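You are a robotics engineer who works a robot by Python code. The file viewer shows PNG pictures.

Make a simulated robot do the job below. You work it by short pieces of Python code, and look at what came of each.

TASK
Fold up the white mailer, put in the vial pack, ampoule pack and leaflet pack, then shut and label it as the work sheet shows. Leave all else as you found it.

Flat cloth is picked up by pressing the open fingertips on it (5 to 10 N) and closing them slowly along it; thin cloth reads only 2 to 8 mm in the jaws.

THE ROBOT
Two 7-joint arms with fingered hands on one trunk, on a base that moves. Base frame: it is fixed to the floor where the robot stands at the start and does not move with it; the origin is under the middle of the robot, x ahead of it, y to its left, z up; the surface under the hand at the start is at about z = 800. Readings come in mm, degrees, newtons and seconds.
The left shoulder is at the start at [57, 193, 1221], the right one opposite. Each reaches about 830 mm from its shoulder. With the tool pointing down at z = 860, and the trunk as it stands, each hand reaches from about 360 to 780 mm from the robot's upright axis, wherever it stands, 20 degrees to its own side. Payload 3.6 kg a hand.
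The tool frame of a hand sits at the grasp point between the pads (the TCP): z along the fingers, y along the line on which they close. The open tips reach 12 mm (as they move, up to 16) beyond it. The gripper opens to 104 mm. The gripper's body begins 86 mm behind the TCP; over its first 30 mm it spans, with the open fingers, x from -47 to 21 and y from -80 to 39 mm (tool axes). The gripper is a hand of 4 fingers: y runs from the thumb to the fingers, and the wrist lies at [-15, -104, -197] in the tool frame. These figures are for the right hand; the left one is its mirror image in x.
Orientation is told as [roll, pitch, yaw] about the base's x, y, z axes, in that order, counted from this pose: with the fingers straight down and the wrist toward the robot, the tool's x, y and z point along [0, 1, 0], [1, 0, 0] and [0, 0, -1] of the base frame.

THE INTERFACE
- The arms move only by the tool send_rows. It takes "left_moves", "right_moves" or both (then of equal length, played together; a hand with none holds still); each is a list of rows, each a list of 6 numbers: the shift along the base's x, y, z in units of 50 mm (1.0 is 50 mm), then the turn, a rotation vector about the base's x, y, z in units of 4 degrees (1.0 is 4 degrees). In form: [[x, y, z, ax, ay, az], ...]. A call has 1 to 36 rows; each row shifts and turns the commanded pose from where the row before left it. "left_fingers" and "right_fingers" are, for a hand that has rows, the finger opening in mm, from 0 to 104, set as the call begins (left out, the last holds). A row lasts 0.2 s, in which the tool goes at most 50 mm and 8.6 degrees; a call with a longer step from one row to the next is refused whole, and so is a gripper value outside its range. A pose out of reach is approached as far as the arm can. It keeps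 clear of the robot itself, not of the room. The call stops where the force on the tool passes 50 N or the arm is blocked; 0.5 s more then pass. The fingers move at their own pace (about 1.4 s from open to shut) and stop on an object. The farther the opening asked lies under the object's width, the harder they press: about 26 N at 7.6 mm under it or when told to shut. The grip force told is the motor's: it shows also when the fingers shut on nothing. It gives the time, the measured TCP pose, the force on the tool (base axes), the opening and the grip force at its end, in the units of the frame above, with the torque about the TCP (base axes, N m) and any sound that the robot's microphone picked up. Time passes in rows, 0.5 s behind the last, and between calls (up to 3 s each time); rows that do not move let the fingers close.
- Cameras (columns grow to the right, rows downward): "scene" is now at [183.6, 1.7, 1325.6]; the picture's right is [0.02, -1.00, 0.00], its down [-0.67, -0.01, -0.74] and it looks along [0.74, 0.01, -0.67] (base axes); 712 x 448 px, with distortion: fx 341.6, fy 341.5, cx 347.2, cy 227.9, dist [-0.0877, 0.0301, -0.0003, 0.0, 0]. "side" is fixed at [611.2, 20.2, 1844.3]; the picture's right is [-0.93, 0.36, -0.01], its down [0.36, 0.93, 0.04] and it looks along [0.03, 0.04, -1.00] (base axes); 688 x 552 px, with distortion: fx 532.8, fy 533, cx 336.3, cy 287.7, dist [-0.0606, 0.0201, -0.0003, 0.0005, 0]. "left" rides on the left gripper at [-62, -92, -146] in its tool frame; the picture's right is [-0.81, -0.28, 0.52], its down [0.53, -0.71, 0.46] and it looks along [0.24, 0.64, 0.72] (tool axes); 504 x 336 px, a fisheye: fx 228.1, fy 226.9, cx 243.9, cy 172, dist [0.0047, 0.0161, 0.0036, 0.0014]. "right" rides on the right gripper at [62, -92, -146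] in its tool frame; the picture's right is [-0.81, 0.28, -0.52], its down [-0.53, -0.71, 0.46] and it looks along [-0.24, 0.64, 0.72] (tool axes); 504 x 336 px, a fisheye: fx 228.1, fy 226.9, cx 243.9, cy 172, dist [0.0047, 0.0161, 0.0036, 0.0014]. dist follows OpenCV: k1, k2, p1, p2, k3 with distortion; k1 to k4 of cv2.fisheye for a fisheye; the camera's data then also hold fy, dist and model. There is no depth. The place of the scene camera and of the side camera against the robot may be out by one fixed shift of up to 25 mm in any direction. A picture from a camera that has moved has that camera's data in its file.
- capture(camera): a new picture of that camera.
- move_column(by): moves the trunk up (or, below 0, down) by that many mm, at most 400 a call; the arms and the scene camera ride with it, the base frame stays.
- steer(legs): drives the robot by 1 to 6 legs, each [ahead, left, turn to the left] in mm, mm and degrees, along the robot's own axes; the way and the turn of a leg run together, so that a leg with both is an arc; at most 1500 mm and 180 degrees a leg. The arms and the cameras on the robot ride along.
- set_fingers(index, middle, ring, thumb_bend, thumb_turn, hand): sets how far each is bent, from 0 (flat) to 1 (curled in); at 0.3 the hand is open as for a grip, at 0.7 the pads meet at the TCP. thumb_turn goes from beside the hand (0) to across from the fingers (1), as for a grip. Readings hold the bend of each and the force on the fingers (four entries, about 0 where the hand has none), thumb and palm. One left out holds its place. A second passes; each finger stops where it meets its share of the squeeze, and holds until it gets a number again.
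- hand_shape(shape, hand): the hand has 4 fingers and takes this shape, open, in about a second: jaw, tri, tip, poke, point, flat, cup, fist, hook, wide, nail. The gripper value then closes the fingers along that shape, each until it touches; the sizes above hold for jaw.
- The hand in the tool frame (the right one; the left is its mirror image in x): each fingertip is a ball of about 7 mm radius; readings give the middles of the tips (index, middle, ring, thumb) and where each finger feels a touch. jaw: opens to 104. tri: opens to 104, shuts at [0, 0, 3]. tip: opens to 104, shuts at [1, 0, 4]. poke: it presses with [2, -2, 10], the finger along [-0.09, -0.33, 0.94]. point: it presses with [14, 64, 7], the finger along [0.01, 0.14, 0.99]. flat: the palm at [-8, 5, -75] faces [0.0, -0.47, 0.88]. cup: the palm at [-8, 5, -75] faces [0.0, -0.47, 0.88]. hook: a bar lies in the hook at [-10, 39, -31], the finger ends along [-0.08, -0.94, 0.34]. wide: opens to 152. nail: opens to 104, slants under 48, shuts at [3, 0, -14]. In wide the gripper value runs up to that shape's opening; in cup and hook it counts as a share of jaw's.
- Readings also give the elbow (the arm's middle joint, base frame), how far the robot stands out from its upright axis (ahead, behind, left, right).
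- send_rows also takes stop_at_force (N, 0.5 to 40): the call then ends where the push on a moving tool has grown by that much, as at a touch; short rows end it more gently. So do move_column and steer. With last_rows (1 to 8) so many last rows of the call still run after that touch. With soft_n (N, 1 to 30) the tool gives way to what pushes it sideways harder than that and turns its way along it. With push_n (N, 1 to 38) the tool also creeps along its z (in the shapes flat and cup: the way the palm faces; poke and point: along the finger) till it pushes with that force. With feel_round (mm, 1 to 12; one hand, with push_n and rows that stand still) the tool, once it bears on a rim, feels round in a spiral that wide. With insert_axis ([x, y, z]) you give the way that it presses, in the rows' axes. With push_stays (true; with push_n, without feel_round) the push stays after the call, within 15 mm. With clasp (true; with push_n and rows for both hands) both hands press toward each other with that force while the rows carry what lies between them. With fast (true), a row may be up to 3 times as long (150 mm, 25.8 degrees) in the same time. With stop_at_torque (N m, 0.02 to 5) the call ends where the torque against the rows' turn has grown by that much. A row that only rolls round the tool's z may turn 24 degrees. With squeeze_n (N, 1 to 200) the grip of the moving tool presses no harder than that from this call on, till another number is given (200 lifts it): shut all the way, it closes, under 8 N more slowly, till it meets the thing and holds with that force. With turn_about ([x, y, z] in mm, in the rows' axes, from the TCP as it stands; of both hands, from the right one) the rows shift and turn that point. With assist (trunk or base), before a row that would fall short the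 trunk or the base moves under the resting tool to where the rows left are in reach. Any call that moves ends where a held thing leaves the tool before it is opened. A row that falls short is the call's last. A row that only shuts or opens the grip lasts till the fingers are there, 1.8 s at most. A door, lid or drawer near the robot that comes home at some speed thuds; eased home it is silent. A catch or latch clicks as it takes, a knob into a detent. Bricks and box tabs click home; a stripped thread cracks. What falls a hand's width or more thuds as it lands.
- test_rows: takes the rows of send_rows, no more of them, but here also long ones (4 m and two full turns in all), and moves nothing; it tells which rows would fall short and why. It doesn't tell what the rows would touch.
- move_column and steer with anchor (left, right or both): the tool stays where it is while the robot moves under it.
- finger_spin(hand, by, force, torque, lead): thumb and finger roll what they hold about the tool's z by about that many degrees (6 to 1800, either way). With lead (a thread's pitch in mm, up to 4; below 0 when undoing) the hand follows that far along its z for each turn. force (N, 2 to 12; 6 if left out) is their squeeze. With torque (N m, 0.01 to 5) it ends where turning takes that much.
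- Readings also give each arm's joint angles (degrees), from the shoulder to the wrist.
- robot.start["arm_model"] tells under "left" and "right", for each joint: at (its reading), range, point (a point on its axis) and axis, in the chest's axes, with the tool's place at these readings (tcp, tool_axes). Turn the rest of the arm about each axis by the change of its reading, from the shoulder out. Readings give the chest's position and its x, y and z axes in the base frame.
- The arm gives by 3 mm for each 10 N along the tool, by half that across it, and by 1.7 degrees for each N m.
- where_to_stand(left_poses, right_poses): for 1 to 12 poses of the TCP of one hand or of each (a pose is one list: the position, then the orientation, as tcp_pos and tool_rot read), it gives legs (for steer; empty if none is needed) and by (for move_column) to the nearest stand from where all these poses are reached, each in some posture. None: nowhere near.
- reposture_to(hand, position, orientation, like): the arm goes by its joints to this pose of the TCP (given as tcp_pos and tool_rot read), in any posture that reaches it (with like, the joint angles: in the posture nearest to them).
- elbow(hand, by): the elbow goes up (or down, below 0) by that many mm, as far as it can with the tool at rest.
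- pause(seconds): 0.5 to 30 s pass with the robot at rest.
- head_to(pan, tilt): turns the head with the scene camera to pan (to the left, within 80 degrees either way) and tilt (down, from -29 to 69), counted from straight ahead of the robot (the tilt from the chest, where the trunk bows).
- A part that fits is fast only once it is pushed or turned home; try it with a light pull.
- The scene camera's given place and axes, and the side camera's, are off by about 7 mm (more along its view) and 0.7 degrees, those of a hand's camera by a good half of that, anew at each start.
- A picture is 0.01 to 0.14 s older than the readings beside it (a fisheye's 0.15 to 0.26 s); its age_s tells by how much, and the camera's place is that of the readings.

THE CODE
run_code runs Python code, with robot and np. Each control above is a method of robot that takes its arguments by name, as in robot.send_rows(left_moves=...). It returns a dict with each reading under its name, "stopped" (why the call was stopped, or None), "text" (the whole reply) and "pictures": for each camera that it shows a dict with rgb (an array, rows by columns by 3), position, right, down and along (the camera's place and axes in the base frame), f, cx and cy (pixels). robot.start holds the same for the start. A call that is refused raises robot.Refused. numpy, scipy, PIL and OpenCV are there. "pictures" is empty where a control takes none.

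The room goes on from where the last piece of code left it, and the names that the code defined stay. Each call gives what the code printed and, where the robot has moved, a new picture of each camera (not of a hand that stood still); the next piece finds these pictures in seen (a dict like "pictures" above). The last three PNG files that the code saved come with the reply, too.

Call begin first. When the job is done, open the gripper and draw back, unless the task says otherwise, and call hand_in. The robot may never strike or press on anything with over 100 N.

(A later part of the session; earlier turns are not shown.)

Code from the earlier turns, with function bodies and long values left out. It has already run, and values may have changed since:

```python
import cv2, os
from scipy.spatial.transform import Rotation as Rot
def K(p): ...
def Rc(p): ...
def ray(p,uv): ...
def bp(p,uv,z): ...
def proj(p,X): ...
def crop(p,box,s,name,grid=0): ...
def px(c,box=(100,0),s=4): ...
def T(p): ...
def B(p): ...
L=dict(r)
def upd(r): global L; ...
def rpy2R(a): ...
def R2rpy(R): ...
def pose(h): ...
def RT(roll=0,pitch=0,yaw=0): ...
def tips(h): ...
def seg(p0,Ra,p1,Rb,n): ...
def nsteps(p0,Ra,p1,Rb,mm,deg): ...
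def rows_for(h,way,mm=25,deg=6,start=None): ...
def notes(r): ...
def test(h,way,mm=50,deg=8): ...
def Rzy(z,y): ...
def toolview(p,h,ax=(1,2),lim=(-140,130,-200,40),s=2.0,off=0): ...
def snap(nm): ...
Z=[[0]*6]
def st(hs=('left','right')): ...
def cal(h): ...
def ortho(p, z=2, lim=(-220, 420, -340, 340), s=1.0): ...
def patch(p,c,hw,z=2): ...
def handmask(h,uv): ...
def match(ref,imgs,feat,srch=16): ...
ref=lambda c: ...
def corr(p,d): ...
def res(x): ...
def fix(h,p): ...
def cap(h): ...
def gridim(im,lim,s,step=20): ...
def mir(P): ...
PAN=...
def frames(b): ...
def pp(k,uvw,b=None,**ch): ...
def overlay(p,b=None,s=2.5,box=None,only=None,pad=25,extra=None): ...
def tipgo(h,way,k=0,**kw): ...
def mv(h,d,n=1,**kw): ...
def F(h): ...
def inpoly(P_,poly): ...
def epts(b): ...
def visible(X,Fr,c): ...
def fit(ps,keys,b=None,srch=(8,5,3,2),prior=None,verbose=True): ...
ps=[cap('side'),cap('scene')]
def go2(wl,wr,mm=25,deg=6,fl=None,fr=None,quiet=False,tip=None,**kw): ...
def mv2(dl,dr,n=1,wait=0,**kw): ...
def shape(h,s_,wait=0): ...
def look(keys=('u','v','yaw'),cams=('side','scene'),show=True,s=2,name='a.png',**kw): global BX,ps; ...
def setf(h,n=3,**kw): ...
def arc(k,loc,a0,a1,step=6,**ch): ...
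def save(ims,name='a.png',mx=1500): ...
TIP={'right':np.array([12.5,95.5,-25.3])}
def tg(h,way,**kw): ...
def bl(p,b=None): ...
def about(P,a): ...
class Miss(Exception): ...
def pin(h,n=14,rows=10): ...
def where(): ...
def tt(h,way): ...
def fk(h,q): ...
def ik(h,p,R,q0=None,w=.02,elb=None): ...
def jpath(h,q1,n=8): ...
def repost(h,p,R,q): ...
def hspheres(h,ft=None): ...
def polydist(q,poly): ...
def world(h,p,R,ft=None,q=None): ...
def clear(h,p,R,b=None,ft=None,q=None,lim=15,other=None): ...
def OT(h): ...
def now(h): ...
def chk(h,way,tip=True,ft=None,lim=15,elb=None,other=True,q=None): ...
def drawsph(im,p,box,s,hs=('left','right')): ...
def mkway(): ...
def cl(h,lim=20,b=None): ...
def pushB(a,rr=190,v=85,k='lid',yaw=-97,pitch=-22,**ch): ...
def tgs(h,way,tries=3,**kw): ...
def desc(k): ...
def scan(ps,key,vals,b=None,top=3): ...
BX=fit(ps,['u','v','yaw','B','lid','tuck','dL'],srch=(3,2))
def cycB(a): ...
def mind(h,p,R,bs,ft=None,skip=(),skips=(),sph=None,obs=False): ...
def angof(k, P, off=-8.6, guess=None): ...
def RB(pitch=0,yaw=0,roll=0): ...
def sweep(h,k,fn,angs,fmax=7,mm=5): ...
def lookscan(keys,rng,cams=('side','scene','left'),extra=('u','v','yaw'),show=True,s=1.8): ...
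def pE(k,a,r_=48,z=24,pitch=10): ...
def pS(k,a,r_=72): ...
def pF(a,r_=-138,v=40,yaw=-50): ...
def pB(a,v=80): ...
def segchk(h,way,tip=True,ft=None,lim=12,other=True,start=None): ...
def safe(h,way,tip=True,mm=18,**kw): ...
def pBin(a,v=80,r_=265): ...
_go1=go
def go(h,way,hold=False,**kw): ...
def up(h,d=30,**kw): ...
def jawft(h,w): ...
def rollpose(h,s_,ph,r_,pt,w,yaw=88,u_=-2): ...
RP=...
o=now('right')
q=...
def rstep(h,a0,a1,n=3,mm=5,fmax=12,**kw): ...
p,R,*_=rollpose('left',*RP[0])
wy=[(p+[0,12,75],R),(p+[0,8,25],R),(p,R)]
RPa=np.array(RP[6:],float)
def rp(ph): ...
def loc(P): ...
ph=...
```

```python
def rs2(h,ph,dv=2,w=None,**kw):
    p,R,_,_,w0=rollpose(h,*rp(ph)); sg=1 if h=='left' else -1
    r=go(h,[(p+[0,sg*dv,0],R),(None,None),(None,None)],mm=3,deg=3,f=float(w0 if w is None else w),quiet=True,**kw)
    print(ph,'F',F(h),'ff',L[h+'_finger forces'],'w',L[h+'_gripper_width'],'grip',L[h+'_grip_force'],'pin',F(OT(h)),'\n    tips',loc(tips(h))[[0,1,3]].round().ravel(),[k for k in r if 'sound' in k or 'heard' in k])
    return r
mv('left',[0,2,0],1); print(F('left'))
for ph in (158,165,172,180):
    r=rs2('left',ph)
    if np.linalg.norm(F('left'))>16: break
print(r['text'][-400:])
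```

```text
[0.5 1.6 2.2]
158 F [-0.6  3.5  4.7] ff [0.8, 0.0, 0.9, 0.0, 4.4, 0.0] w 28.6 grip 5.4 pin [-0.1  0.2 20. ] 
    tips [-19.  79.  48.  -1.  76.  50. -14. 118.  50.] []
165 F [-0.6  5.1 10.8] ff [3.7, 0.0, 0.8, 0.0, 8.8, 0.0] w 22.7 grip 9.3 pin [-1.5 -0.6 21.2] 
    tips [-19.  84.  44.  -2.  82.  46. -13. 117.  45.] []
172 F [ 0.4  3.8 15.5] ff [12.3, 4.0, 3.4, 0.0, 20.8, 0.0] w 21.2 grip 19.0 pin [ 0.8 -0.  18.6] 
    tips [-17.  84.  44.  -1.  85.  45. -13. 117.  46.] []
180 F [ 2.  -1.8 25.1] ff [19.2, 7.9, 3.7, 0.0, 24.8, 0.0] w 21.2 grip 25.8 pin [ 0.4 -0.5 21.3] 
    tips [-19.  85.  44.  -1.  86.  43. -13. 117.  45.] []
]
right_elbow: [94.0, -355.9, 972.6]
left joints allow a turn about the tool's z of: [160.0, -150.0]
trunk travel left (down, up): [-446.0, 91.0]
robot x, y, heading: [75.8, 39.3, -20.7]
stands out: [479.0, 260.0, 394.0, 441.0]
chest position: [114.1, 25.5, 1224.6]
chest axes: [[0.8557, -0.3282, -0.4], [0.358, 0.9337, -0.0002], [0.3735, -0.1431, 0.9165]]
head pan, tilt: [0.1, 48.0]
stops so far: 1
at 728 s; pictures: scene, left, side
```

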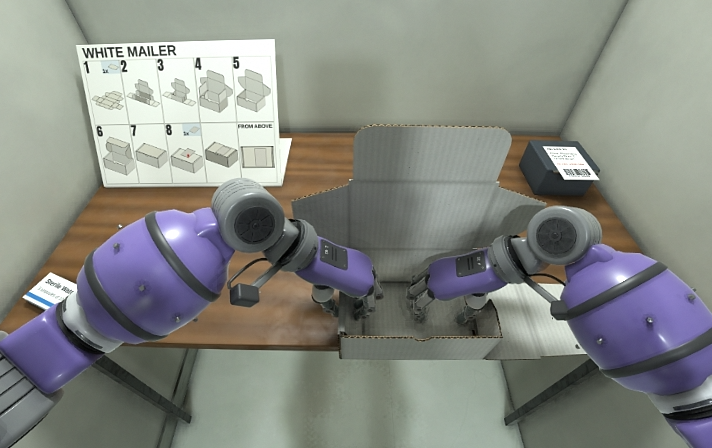

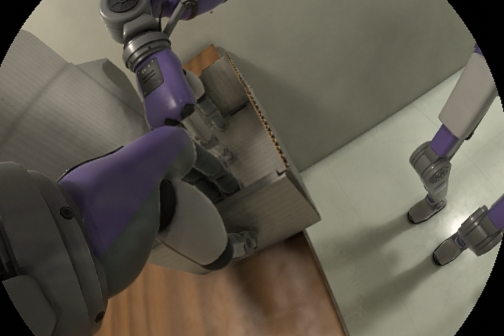

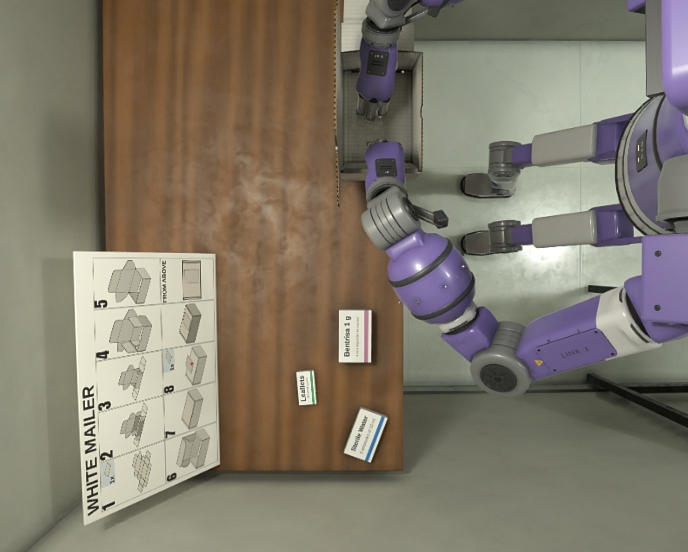

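```python
def rep(h): print('F',F(h),'ff',L[h+'_finger forces'],'w',L[h+'_gripper_width'],'grip',L[h+'_grip_force'],'pin',F(OT(h)),'tips',loc(tips(h))[[0,1,3]].round().ravel())
for i in range(4):
    r=mv('left',[0,0,2],1,wait=2); rep('left')
    if F('left')[2]<2: break
pr=cap('right'); sc=cap('scene')
BX.update(rL=84.5,iL=84.5)
save([cv2.resize(pr['rgb'][:150,150:370],None,fx=4,fy=4,interpolation=cv2.INTER_CUBIC),cv2.resize(sc['rgb'][260:375,310:420],None,fx=5,fy=5,interpolation=cv2.INTER_CUBIC)])
```

```text
F [ 2.1 -3.6 19.1] ff [18.6, 7.4, 3.6, 0.1, 23.3, 0.0] w 21.1 grip 26.1 pin [ 0.3 -1.2 19.6] tips [-18.  86.  44.  -1.  86.  44. -12. 117.  45.]
F [ 4.6 -4.2 16.6] ff [18.4, 7.0, 3.5, 0.0, 22.8, 0.0] w 21.0 grip 26.2 pin [-0.4 -0.7 18.3] tips [-18.  86.  44.  -1.  86.  44. -12. 117.  45.]
F [ 4.2 -5.  11.6] ff [17.9, 7.3, 3.6, 0.0, 21.7, 0.0] w 20.4 grip 26.5 pin [-1.6 -0.3 19.3] tips [-19.  86.  44.  -1.  87.  44. -13. 118.  45.]
F [ 4.7 -5.3  7.7] ff [17.5, 7.0, 3.6, 0.0, 21.1, 0.1] w 20.3 grip 26.0 pin [-1.4 -0.4 19.4] tips [-19.  85.  44.  -1.  85.  44. -12. 116.  46.]
at 731 s; pictures: scene, side, a.png
```

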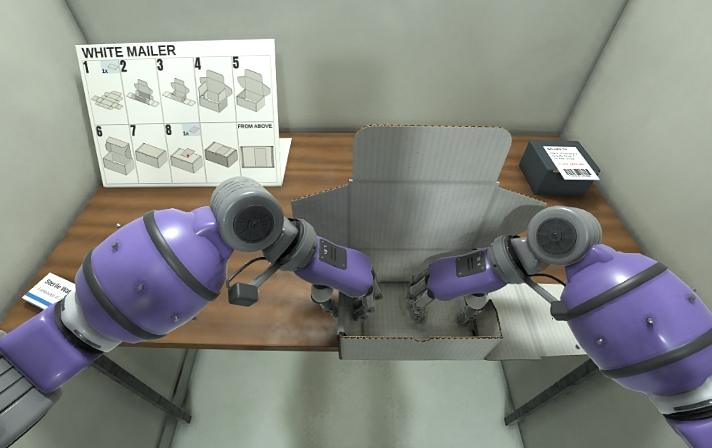

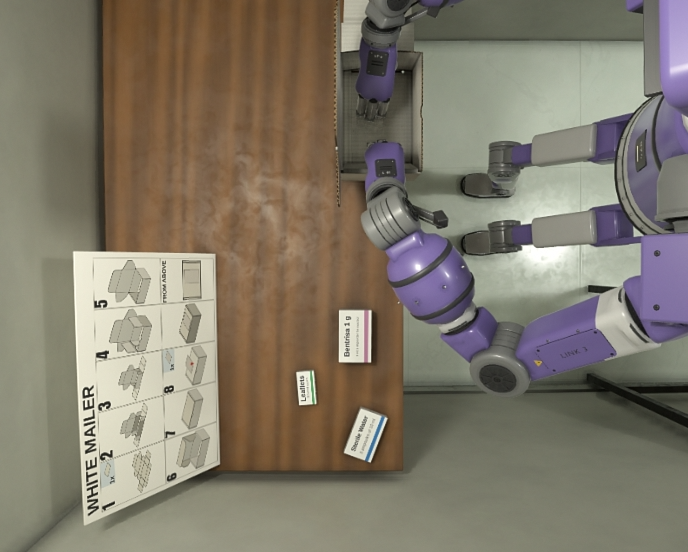

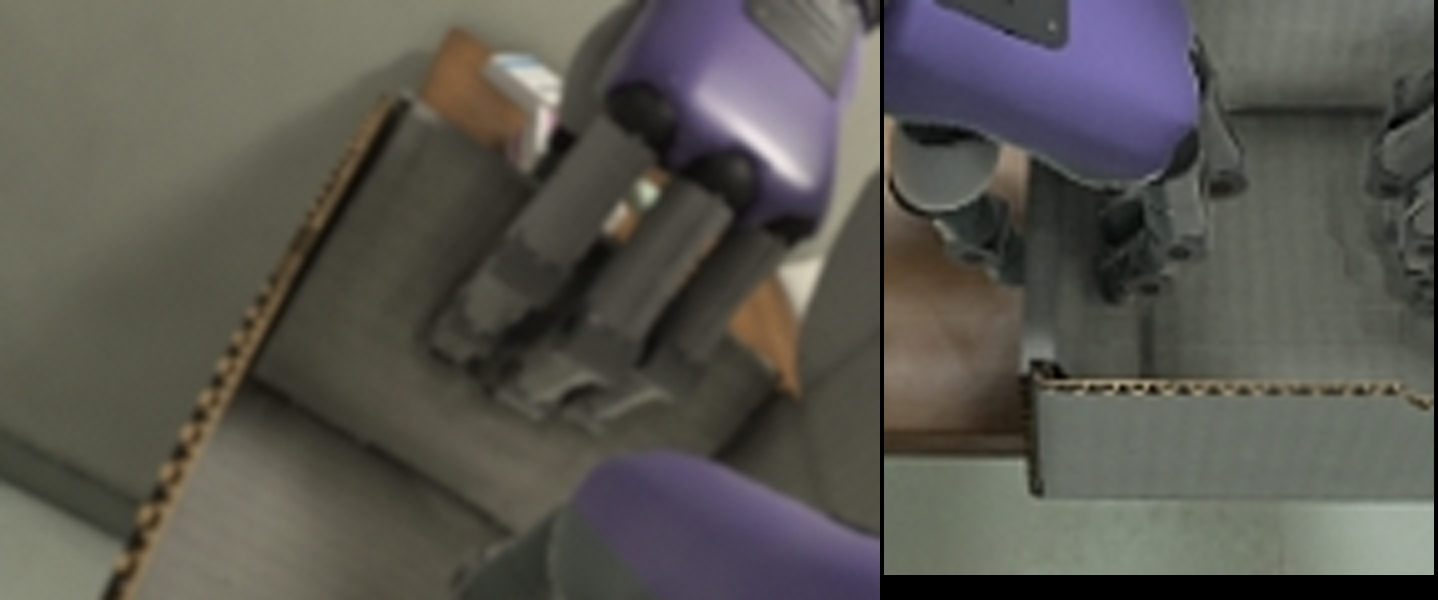

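```python
R=RB(3,-88)
go('left',[(bl([-9,98,47]),R)]+[(None,None)]*2,f=32,mm=3,quiet=True); rep('left')
go('left',[(bl([-9,98,21]),R)],mm=3,quiet=True); rep('left'); cl('left',8)
for w in (22,16,6):
    r=go('left',[(bl([-9,117.5-7-max(w,10)/2-2,21]),R)]+[(None,None)]*4,f=w,mm=2,quiet=True); rep('left')
print(r['text'][-200:])
```

```text
F [ 1.7 -1.5  0.7] ff [0.3, 0.1, 0.5, 0.0, 0.0, 0.1] w 33.7 grip 0.0 pin [-0.1 -1.9 20.2] tips [-17.  79.  37.   1.  78.  39. -11. 123.  42.]
F [-0.8  1.   4.3] ff [1.0, 1.9, 0.1, 0.0, 2.8, 0.1] w 31.4 grip 0.1 pin [ 0.2 -0.6 19.4] tips [-15.  75.  16.   2.  75.  17. -11. 118.  21.]
left clear: sL:th1=-0 rL:th1=-0 eFL:thT=-0 iL:midT=4 base:idxT=8
F [-1.1  3.1  2.5] ff [0.0, 0.1, 0.0, 0.1, 3.5, 0.0] w 24.8 grip 9.7 pin [-0.4 -0.1 20.1] tips [-14.  83.  17.   3.  81.  16.  -9. 117.  20.]
F [-0.2  3.8  0.2] ff [0.0, 0.0, 0.0, 0.0, 3.4, 0.0] w 19.9 grip 10.6 pin [ 0.1 -3.4 20.9] tips [-15.  87.  17.   3.  85.  17. -10. 116.  20.]
F [-0.   4.7 -0.2] ff [7.2, 2.1, 1.6, 0.0, 15.7, 0.0] w 10.8 grip 17.3 pin [-1.4 -4.1 21.1] tips [-13.  95.  19.   3.  94.  18.  -9. 114.  19.]
.0, 260.0, 385.0, 441.0]
chest position: [114.8, 28.2, 1224.8]
chest axes: [[0.8553, -0.3282, -0.4008], [0.358, 0.9337, -0.0005], [0.3744, -0.1431, 0.9161]]
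head pan, tilt: [0.1, 48.0]
stops so far: 1
at 740 s; pictures: scene, left, side
```

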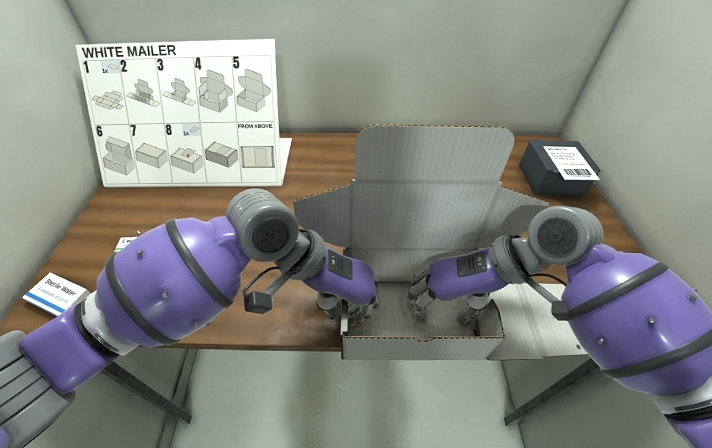

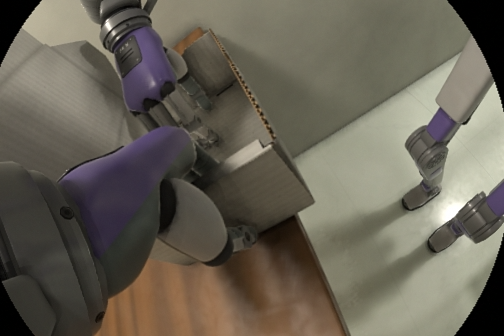

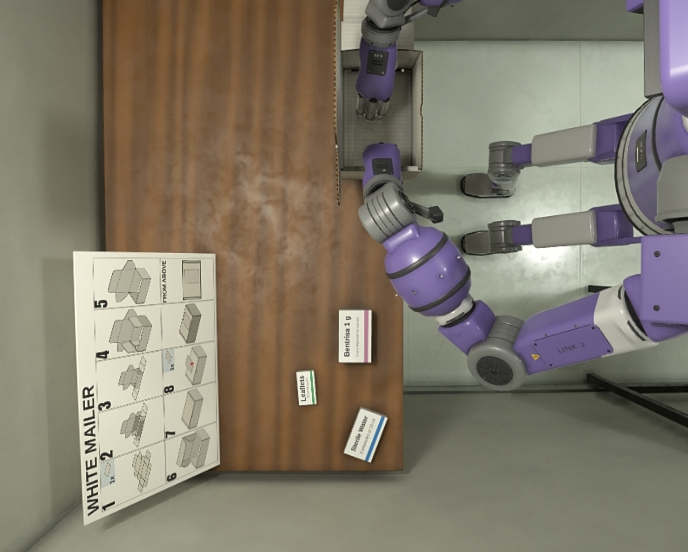

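```python
print([k for k in L.keys() if not k.startswith(('left_','right_'))], {k:L[k] for k in L if 'sound' in k or 'hear' in k or 'micro' in k})
r=go('left',[(None,None)]*2+[(pose('left')[0]+[0,4,3],None)]*2,f=45,mm=3,quiet=True); rep('left')
go('left',[(pose('left')[0]+[0,5,90],None),(bl([-20,230,140]),RB(0,-70))],mm=10,quiet=True)
BX.update(rL=90,iL=90,sL=90,eFL=90,eBL=90); look(('u','v','yaw'),cams=('side','scene','right','left'),show=False); BX.update(fit(ps,['u','v','yaw','sL','F','B'],srch=(3,2),prior=3))
save([overlay(p,s=2.2) for p in ps[:2]]); save([cv2.resize(ps[2]['rgb'][:150,150:370],None,fx=4,fy=4,interpolation=cv2.INTER_CUBIC),overlay(ps[3],s=2)],'b.png')
```

```text
['stopped', 'text', 'clock', 'trunk travel left (down, up)', 'robot x, y, heading', 'stands out', 'chest position', 'chest axes', 'head pan, tilt', 'pictures', "right joints allow a turn about the tool's z of", "left joints allow a turn about the tool's z of", 'stopped in row 14 (left hand)', 'stopped in row 10 (left hand)', 'stopped in row 3 (left hand)', 'stopped in row 2 (left hand)', 'left hand out of reach, approached as far as the arm can', 'stopped in row 6 (left hand)', 'the right forearm leant on something, up to 21 N', 'stops so far', 'stopped in row 10 (right hand)', 'right hand out of reach, approached as far as the arm can', 'stopped in row 2 (right hand)'] {}
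  >> heard: click, click, click, click
F [ 1.3 -0.9  0. ] ff [0.1, 0.1, 0.0, 0.1, 0.0, 0.0] w 45.1 grip 0.0 pin [-0.8 -2.4 19.9] tips [-14.  76.  19.   3.  77.  20. -10. 136.  23.]
{'u': -144.0, 'v': -14.9, 'yaw': -0.2} n 620 med 0.51
{'u': -143.9, 'v': -15.8, 'yaw': -0.1, 'sL': 88.8, 'F': 87.1, 'B': 88.3} n 637 med 0.5
at 748 s; pictures: scene, left, side, a.png, b.png
```

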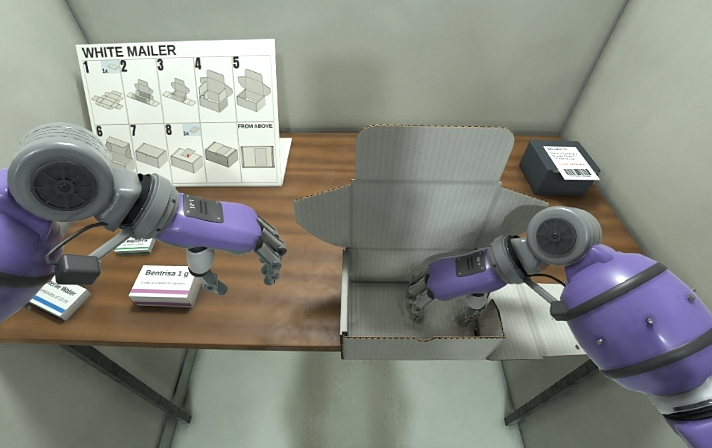

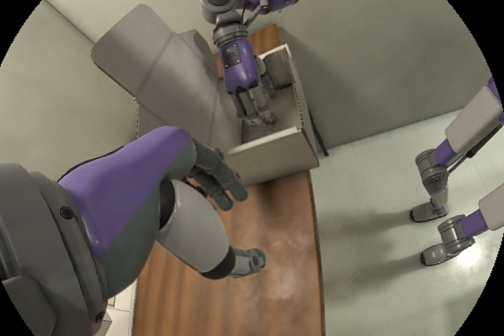

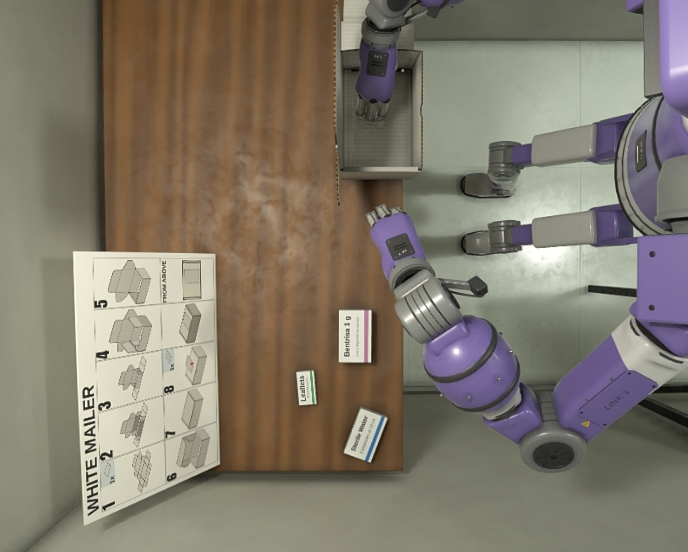

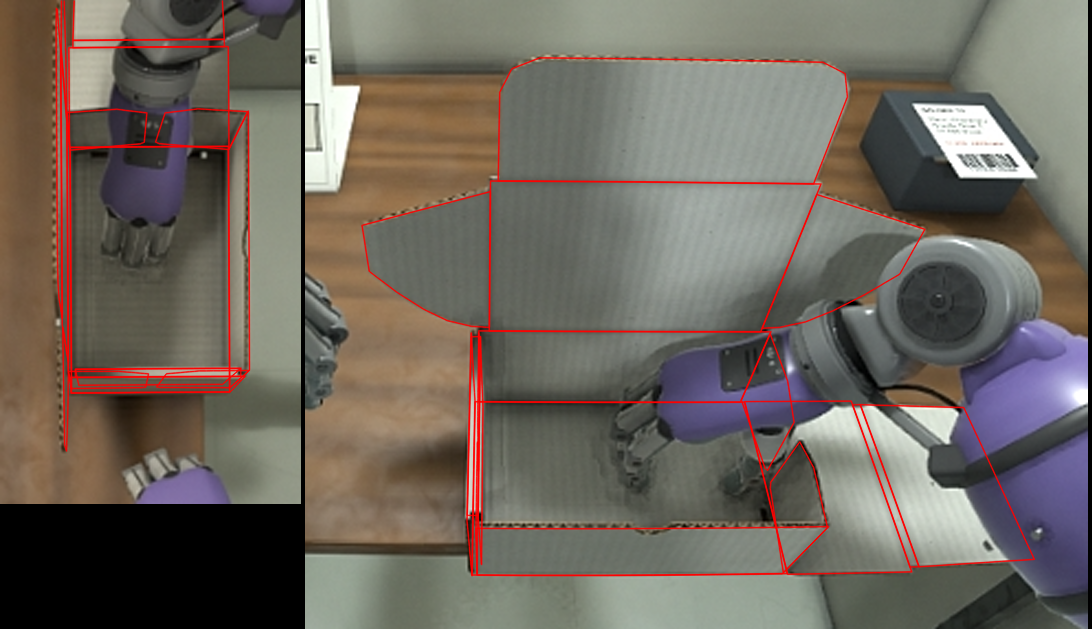

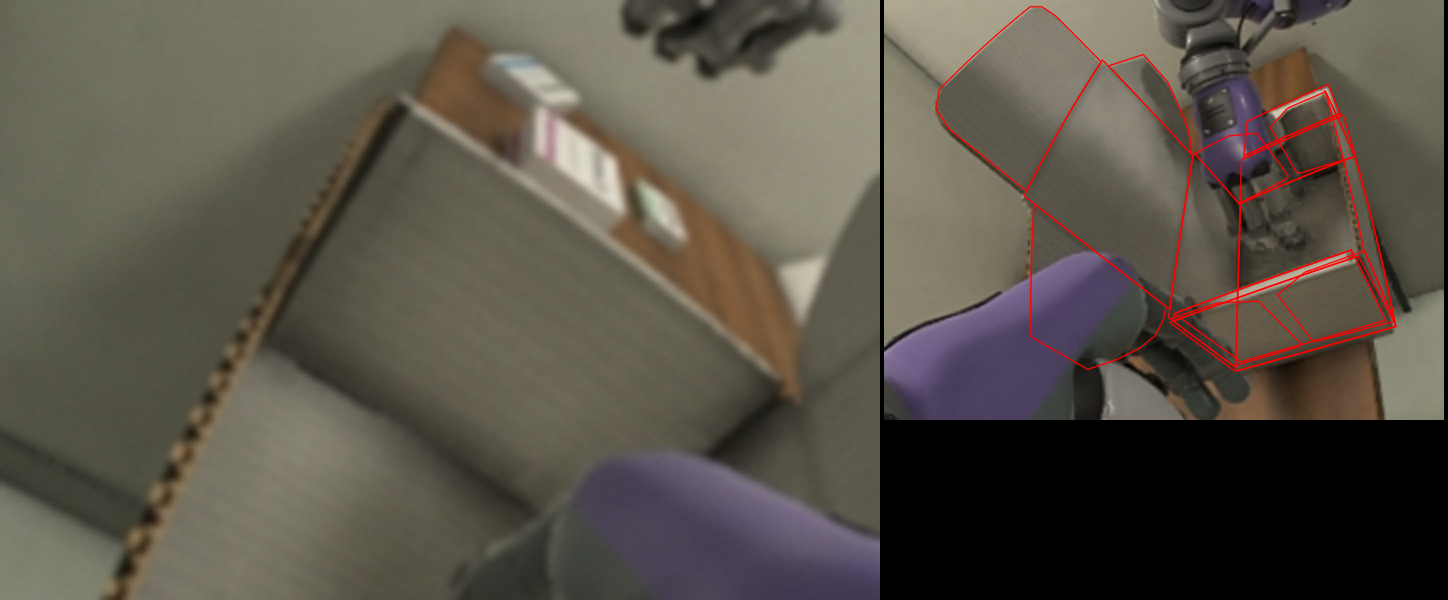

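```python
STD=set(robot.start.keys())|{'stops so far'}
def notes(r):
    for l in r['text'].split('\n'):
        k=l.split(':')[0]
        if k not in STD and not l.startswith('at ') and 'joints allow' not in l and not k.startswith(('left_','right_')): print('  >>',l[:170])
BX.update(sL=90)
up('right',15); go('right',[(bl([-10,-45,135]),RB(0,75)),(bl([-40,-120,170]),RB(0,50))],mm=12,quiet=True)
R=RB(0,-88)
safe('left',[(bl([-12,105,130]),R)],tip=False,quiet=True); go('left',[(bl([-12,105,55]),R)],mm=10,quiet=True)
r=upd(robot.send_rows(left_moves=Z*7,left_fingers=0,squeeze_n=10)); notes(r); rep('left')
go('left',[(pose('left')[0]+[0,150,0],None)],mm=6,hold=True); rep('left')
r=upd(robot.send_rows(left_moves=Z*4,left_fingers=45,squeeze_n=200)); notes(r)
up('left',70)
r=upd(robot.steer(legs=[[0,30,0]])); notes(r); where()
BX['v']+=150; look(('u','v','yaw'),show=False); look(('u','v','yaw','F','B','eFR','eBR'),srch=(4,3,2),prior=4)
```

```text
right p [-147.   -65.8   21.2] rpy [ 0.3  0.2 81.4] F [-0.3  1.  -0.4] w 49.8 ff [0.0, 0.0, 0.0, 0.0, 0.0, 0.0] j [40, 36, -21, 102, 70, -82, -55] elb [-412. -274.  175.] out [500.0, 444.0]
Traceback (most recent call last):
  File "code86", line 8, in <module>
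    up('right',15); go('right',[(bl([-10,-45,135]),RB(0,75)),(bl([-40,-120,170]),RB(0,50))],mm=12,quiet=True)
    ~~^^^^^^^^^^^^
  File "code79", line 12, in up
    def up(h,d=30,**kw): return go(h,[(pose(h)[0]+[0,0,d],None)],mm=10,quiet=True,**kw)
                                ~~^^^^^^^^^^^^^^^^^^^^^^^^^^^^^^^^^^^^^^^^^^^^^^^^^^^^^
  File "code79", line 8, in go
    try: return _go1(h,wy,**kw)
                ~~~~^^^^^^^^^^^
  File "code29", line 11, in go
    if e>tol or a>4 or r['stopped']: st(h); raise Miss(f'{h} missed by {e:.1f} mm {a:.1f} deg {r["stopped"]}')
                                            ^^^^^^^^^^^^^^^^^^^^^^^^^^^^^^^^^^^^^^^^^^^^^^^^^^^^^^^^^^^^^^^^^^
Miss: right missed by 9.8 mm 0.7 deg None
at 749 s; pictures: scene, right, side
```

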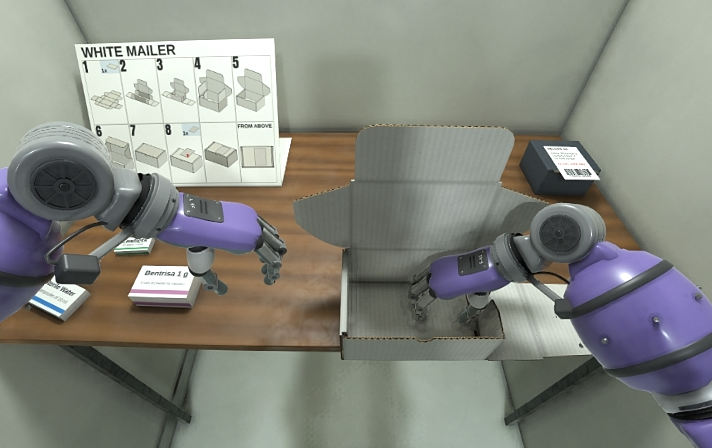

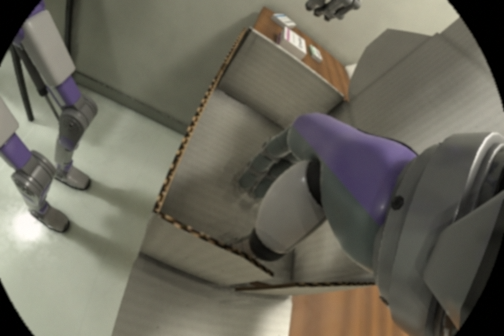

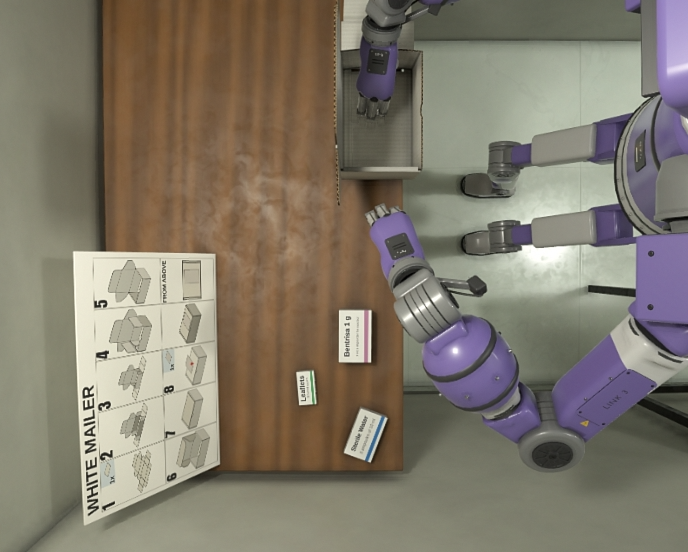

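```python
def up(h,d=30,**kw): return go(h,[(pose(h)[0]+[0,0,d],None)],mm=10,quiet=True,tol=14,**kw)
go('right',[(bl([-6,-42,40]),None),(bl([-10,-42,135]),RB(0,75)),(bl([-40,-120,170]),RB(0,50))],mm=12,quiet=True)
R=RB(0,-88)
safe('left',[(bl([-12,105,130]),R)],tip=False,quiet=True); go('left',[(bl([-12,105,55]),R)],mm=10,quiet=True)
r=upd(robot.send_rows(left_moves=Z*7,left_fingers=0,squeeze_n=10)); notes(r); rep('left')
go('left',[(pose('left')[0]+[0,150,0],None)],mm=6,hold=True); rep('left')
r=upd(robot.send_rows(left_moves=Z*4,left_fingers=45,squeeze_n=200)); notes(r)
up('left',70)
r=upd(robot.steer(legs=[[0,30,0]])); notes(r); where()
BX['v']+=150; look(('u','v','yaw'),show=False); look(('u','v','yaw','F','B','eFR','eBR'),srch=(4,3,2),prior=4)
```

```text
F [-0.3 -0.3 -0.2] ff [4.6, 3.0, 1.4, 0.0, 8.9, 0.0] w 5.2 grip 10.2 pin [ 0.4 -0.1 -0.5] tips [-20.  95.  52.  -2.  96.  52. -13. 117.  53.]
left p [-155.8  239.7   57.1] rpy [  0.2   0.2 -88.4] F [ 0.3  0.8 -0.7] w 5.2 ff [5.6, 3.0, 1.0, 0.1, 9.5, 0.0] j [54, 49, -41, 106, 84, -73, -52] elb [-382.  507.  236.] out [493.0, 508.0]
F [ 0.3  0.8 -0.7] ff [5.6, 3.0, 1.0, 0.1, 9.5, 0.0] w 5.2 grip 10.0 pin [-0.5  0.7  0.6] tips [-19. 247.  51.  -1. 248.  51. -12. 268.  52.]
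robot [-576.6  118.7] 0.1769779131612772 chest [-530.6  120.8  423.2] 23.77837896182819
{'u': -139.0, 'v': 135.3, 'yaw': 2.2} n 470 med 0.42
{'u': -138.9, 'v': 134.6, 'yaw': 2.3, 'F': 89.4, 'B': 89.7, 'eFR': 85.5, 'eBR': 83.8} n 471 med 0.29
at 771 s; pictures: scene, right, left, side, a.png
```

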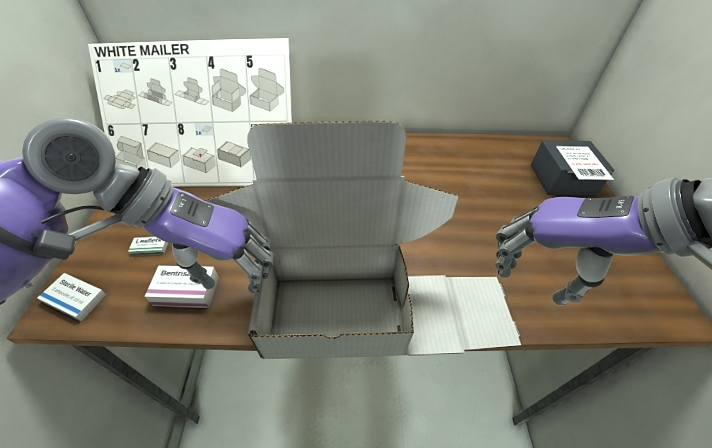

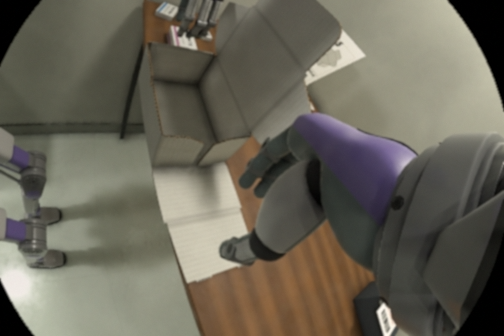

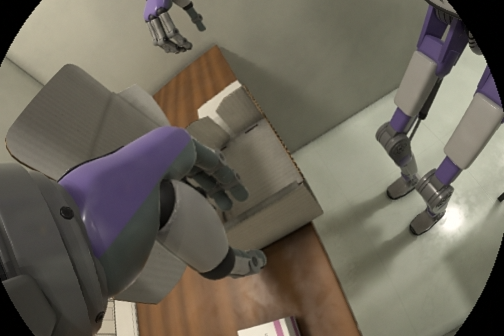

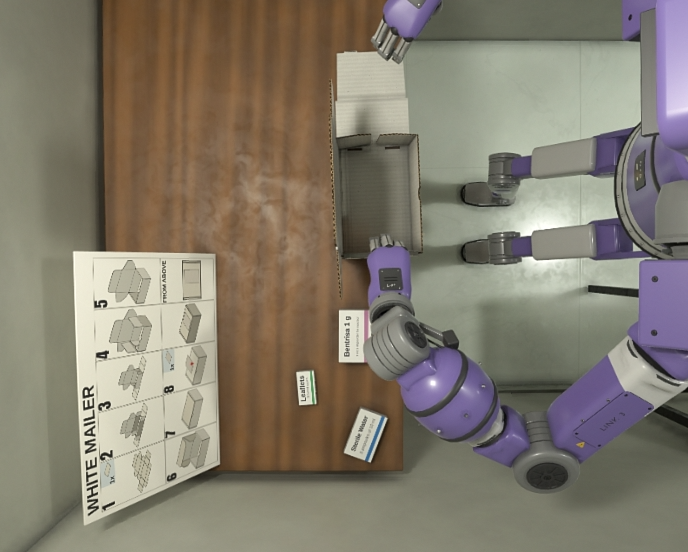

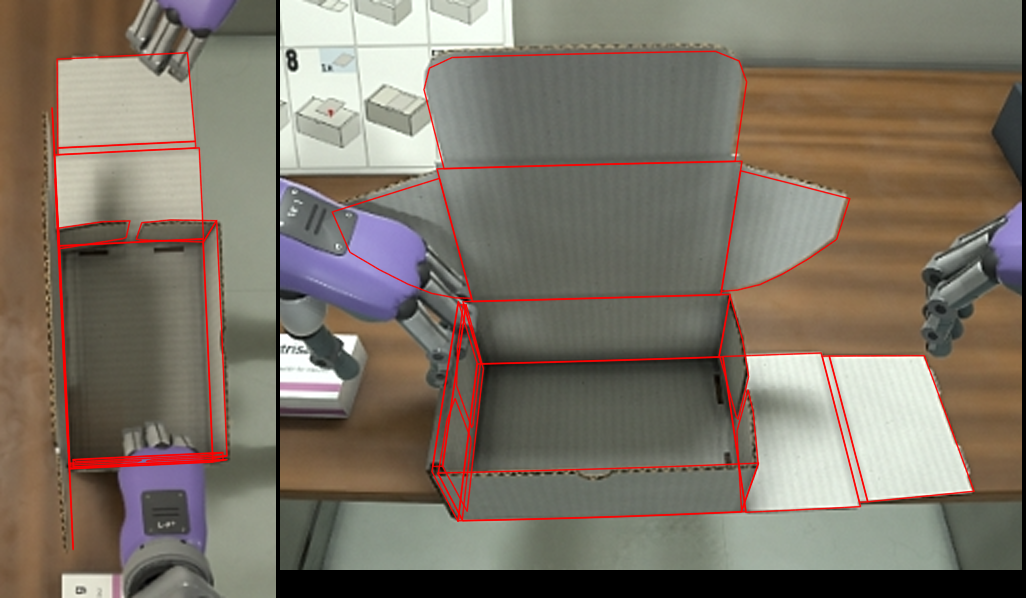

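```python
BX.update(B=88,F=87)
R=RB(0,-89)
go('left',[(bl([-12,105,100]),R),(bl([-12,105,55]),R)],mm=10,quiet=True)
r=upd(robot.send_rows(left_moves=Z*7,left_fingers=0,squeeze_n=15)); notes(r)
p,R=pose('left'); go('left',[(p+[2,0,0],Rot.from_euler('z',-4,degrees=True).as_matrix()@R)],deg=.7,hold=True,quiet=True)
r=upd(robot.send_rows(left_moves=Z*4,left_fingers=50,squeeze_n=200)); notes(r)
up('left',70)
BX.update(yaw=-1.5,u=-144); look(('u','v','yaw'),show=False); lookscan(['B','F'],[(80,94),(80,94)],cams=('side','scene','right'),show=False)
safe('left',[(bl([-2,48,125]),RB(0,-82)),(bl([-2,48,24]),None)],tip=False,mm=12,quiet=True); pin('left',20)
shape('right','point',1); setf('right',index=0.0); TIP['right']=np.array([12,96,-25.])
look(('u','v','yaw'),show=False,srch=(3,2))
w0=pS('sR',-10)
wy=[(bl([-100,-200,120]),RB(-15,45)),(bl([-108,-200,60]),RB(-30,42)),(w0[0]+[-40,-15,0],w0[1]),w0]
chk('right',wy+[pS('sR',a) for a in (0,10,25,40,50,60,75,90)],lim=8,elb=200); tt('right',[w[:2] for w in wy+[pS('sR',a) for a in (0,25,60,90)]])
```

```text
{'u': -135.0, 'v': 137.0, 'yaw': 0.1} n 394 med 0.57
scan B [(88.0, 4042)]
scan F [(88.0, 1632)]
{'u': -129.6, 'v': 136.2, 'yaw': 0.4, 'B': 90.0, 'F': 85.4} n 538 med 0.56
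 seg 1 rL:th1=7@1.0 iL:th1=7@1.0 base:midT=11@1.0
left p [-131.1  182.7   14.8] rpy [  0.1  -0.1 -81.8] F [-0.7  0.6 20. ] w 50.5 ff [0.9, 5.2, 0.1, 0.1, 13.4, 0.1] j [56, 35, -48, 99, 70, -67, -41] elb [-352.  475.  198.] out [431.0, 508.0]
[-131.4  148.9   10.5 -115.6  152.8   10.  -135.6  215.9   11.4]
right [0.01, 1.0, 1.0, 0.99, 0.87] [[11.8, 96.0, -25.4], [-9.2, -7.2, -58.1], [-25.5, -9.7, -63.3], [18.0, 30.8, -26.5]]
{'u': -132.5, 'v': 136.9, 'yaw': 2.1} n 456 med 0.4
[-225.  -67.  122.]   
[-233.  -67.   62.]   
[-226.  -58.  -19.]   
[-186.  -43.  -19.] {'sR': -10}  table:idxT=-7 sR:idx3=-7 rR:idx3=1 iR:idx2=6
[-186.  -46.   -7.] {'sR': 0}  table:idxT=-7 sR:idx3=-6 rR:idx3=-1 iR:idx2=3
[-184.  -46.    6.] {'sR': 10}  sR:idx3=-8 rR:idx3=-4 table:idxT=-1 iR:idx2=-0
[-179.  -42.   24.] {'sR': 25}  rR:idx2=-7 sR:idx3=-6 iR:idx2=-6 table:ring2=6
[-172.  -34.   41.] {'sR': 40}  sR:idx3=-3 rR:idx3=-3 iR:idx2=-2 table:ring2=5
[-163.  -26.   51.] {'sR': 50}  sR:idx3=0 rR:idx3=0 iR:idx3=2
[-153.  -16.   60.] {'sR': 60}  sR:idxT=1 rR:idx3=3 iR:idx3=4
[-142.    1.   69.] {'sR': 75}  sR:idxT=1 rR:idx3=6
[-138.   19.   74.] {'sR': 90}  eFR:idxT=-1 sR:idxT=1 eBR:idxT=7
every row is in reach
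at 792 s; pictures: scene, left, side
```

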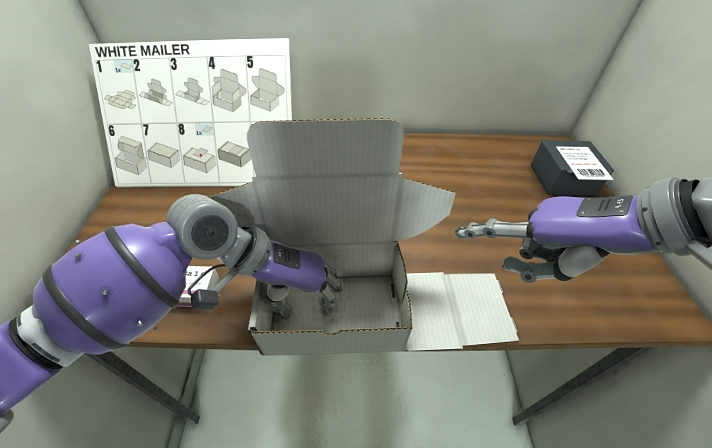

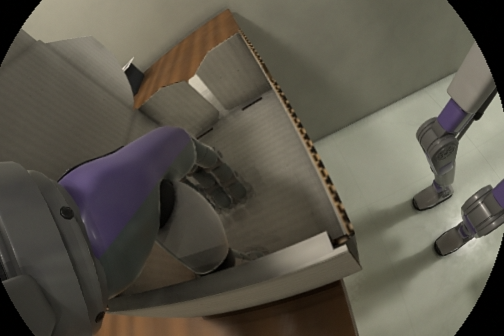

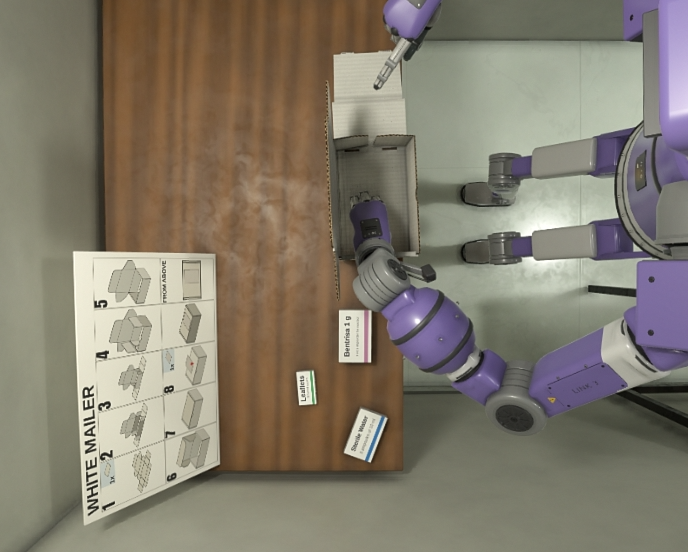

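```python
BX.update(B=88,F=87); look(('u','v','yaw'),cams=('side','scene','left'),show=False,srch=(4,3,2))
up('left',22); go('left',[(bl([-14,40,30]),None)],quiet=True)
Q=RB(-5,102)
wy=[(bl([40,-215,110]),RB(-5,80)),(bl([105,-200,70]),Q),(bl([102,-120,30]),Q),(bl([92,-70,25]),Q)]
chk('right',wy+[(bl([79,-70,25]),Q)],lim=15,elb=220); tt('right',wy)
```

```text
{'u': -133.1, 'v': 137.3, 'yaw': 2.4} n 483 med 0.38
[-84. -76. 112.]   
[-20. -58.  72.]  IKERR 17 
[-26.  22.  32.]  IKERR 10 
[-38.  71.  27.]  IKERR 1 B:idxT=13
[-51.  71.  27.]   B:idxT=-0 eBR:idx1=7
right hand would fall short: row 2, 3, 4 (row 2: the arm is stretched; short by 24.0 mm and 5.0 degrees; another posture of the arm reaches the last pose; with assist the robot looks for a place from which the rows are in reach)
at 794 s; pictures: scene, left, side
```

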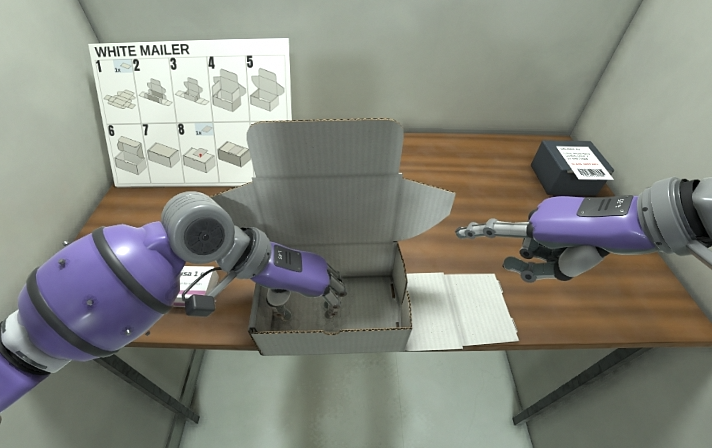

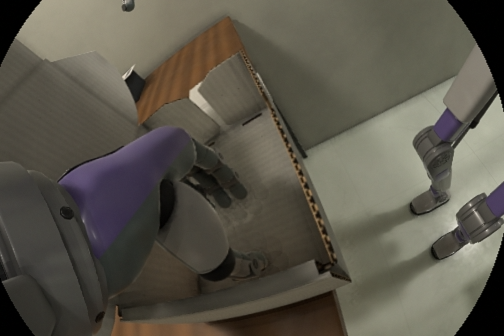

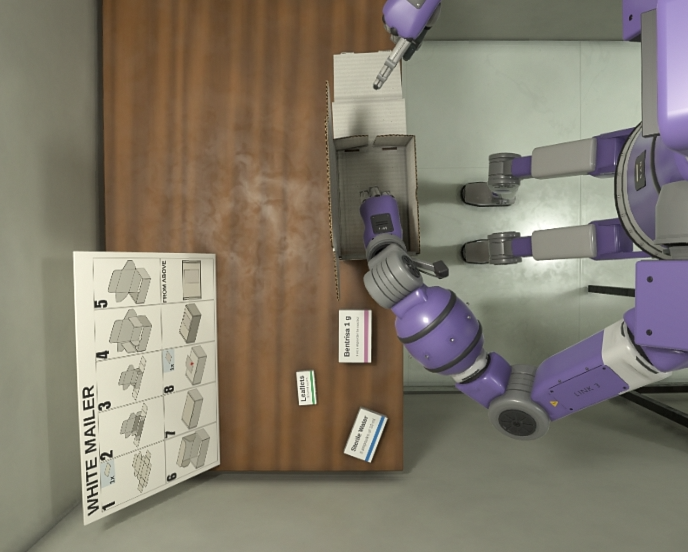

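```python
R=RB(0,-98,roll=0)@Rot.from_euler('y',0,degrees=True).as_matrix()
R=Rot.from_euler('y',8,degrees=True).as_matrix()@R   # wrist leans back, tips lead toward the front wall
p=bl([-38,-10,24]); print(clear('left',p,R,lim=25)); print(clear('left',bl([-56,-10,24]),R,lim=10))
safe('left',[(p,R)],tip=False,mm=8,quiet=True)
go('left',[(p+[-36,0,0],R)],mm=2.5,quiet=True); rep('left')
go('left',[(p+[-15,10,5],R)],mm=6,quiet=True)
BX.update(u=BX['u']-17); look(('u','v','yaw'),cams=('side','scene','right'),srch=(10,6,3,2),s=1.6)
```

```text
lid:wrist=8 dL:wrist=8 tuck:wrist=9 base:midT=10 F:idxT=13 table:midT=14
F:idxT=-5
 seg 0 base:midT=10@1.0 lid:wrist=8@1.0 dL:wrist=8@1.0 tuck:wrist=9@1.0
F [0.3 0.1 0.3] ff [0.3, 0.1, 0.0, 0.0, 0.0, 0.0] w 49.3 grip 0.0 pin [-0.3 -0.3  0.3] tips [-84. -40.  22. -67. -43.  19. -70.  25.  21.]
{'u': -155.0, 'v': 134.4, 'yaw': -0.6} n 592 med 0.35
at 801 s; pictures: scene, left, side, a.png
```

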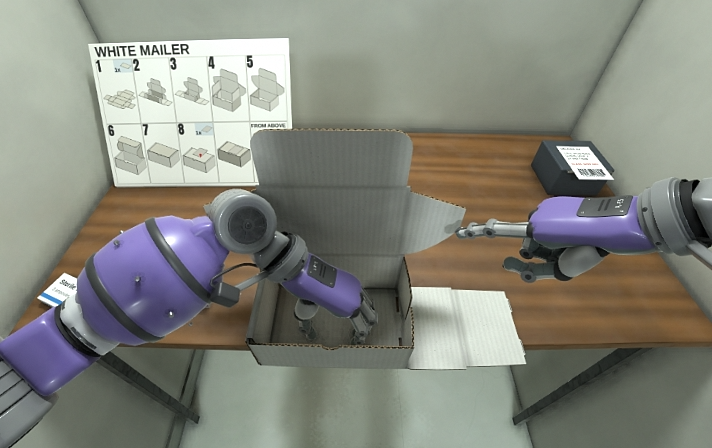

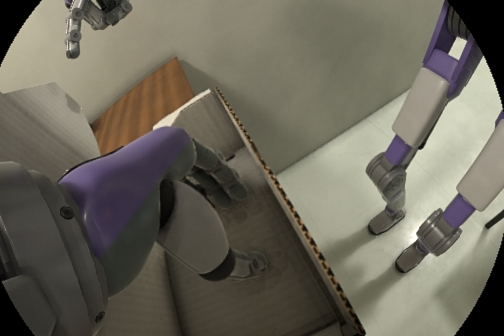

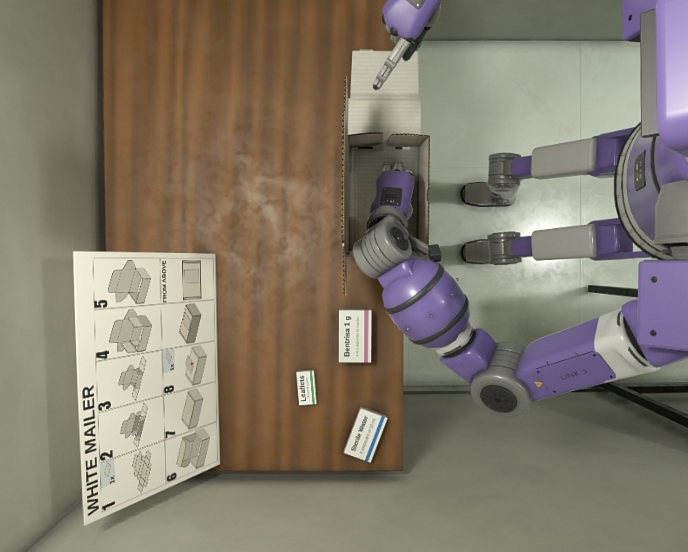

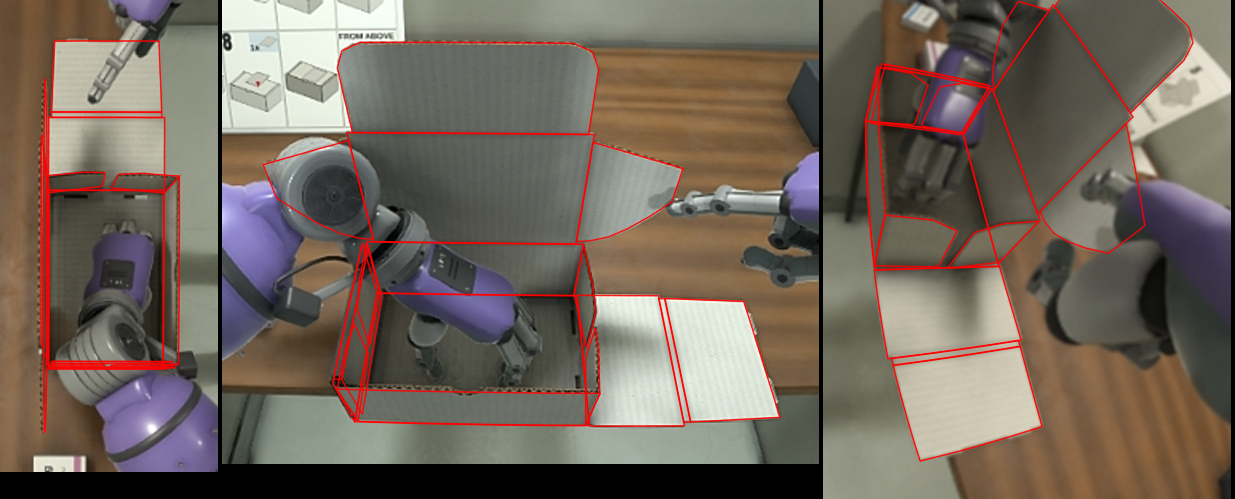

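```python
safe('left',[(bl([-10,30,30]),RB(0,-84)),(bl([2,48,26]),RB(0,-82))],tip=False,mm=8,quiet=True); pin('left',20)
lookscan(['B','F'],[(78,94),(78,94)],cams=('side','scene','right'),show=False)
def pS(k,a,r_=72):
    sg=1 if k[1]=='L' else -1
    u_=np.interp(a,[0,15,40,60,80],[-55,-53,-42,-24,-10]); yaw=np.interp(a,[0,30,60,90],[48,50,62,75]); pt=np.interp(a,[0,25,60,90],[-33,-32,-26,-22])
    return (pp(k,[u_,sg*(108.5+r_),-9],**{k:a}),RB(pt,-sg*yaw),{k:a})
w0=pS('sR',-12)
wy=[(bl([-80,-200,110]),RB(-15,50)),(bl([-106,-200,55]),RB(-30,48)),(w0[0]+[-42,-15,0],w0[1])]
chk('right',wy+[w0]+[pS('sR',a) for a in (0,10,25,40,50,60,75,90)],lim=8,elb=200); tt('right',[w[:2] for w in wy+[w0]+[pS('sR',a) for a in (0,25,60,90)]])
```

```text
seg 1 rL:th1=7@1.0 iL:th1=7@1.0
left p [-153.2  180.8   13.7] rpy [  0.1  -0.2 -82.7] F [-1.8  1.4 18.9] w 51.1 ff [2.1, 5.0, 0.1, 0.0, 12.1, 0.0] j [54, 36, -48, 104, 69, -67, -39] elb [-362.  482.  198.] out [437.0, 508.0]
[-155.3  147.9    9.5 -138.4  150.5   10.5 -157.6  215.    11.1]
scan B [(88.0, 4229)]
scan F [(88.0, 1865), (80.0, 1526)]
{'u': -154.1, 'v': 134.1, 'yaw': -0.7, 'B': 88.8, 'F': 86.5} n 597 med 0.35
[-237.  -65.  112.]   
[-263.  -65.   57.]   
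[-253.  -57.  -22.]   
[-211.  -42.  -22.] {'sR': -12}  sR:idx3=-7 rR:idx2=-0 iR:idx2=3
[-211.  -46.   -7.] {'sR': 0}  sR:idx3=-6 rR:idx2=-4 iR:idx2=-2
[-210.  -46.    6.] {'sR': 10}  sR:idx3=-8 rR:idx2=-7 iR:idx2=-6
[-205.  -43.   24.] {'sR': 25}  iR:idx2=-7 rR:idx2=-7 sR:idx3=-6
[-198.  -35.   41.] {'sR': 40}  rR:idx3=-2 sR:idx3=-2 iR:idx2=-2
[-189.  -27.   51.] {'sR': 50}  sR:idx3=0 rR:idx3=0 iR:idx3=2
[-180.  -18.   60.] {'sR': 60}  sR:idxT=1 rR:idx3=3 iR:idx3=4
[-169.   -2.   69.] {'sR': 75}  sR:idxT=1 rR:idx3=6
[-166.   17.   74.] {'sR': 90}  eFR:idxT=-1 sR:idxT=1
every row is in reach
at 805 s; pictures: scene, left, side
```

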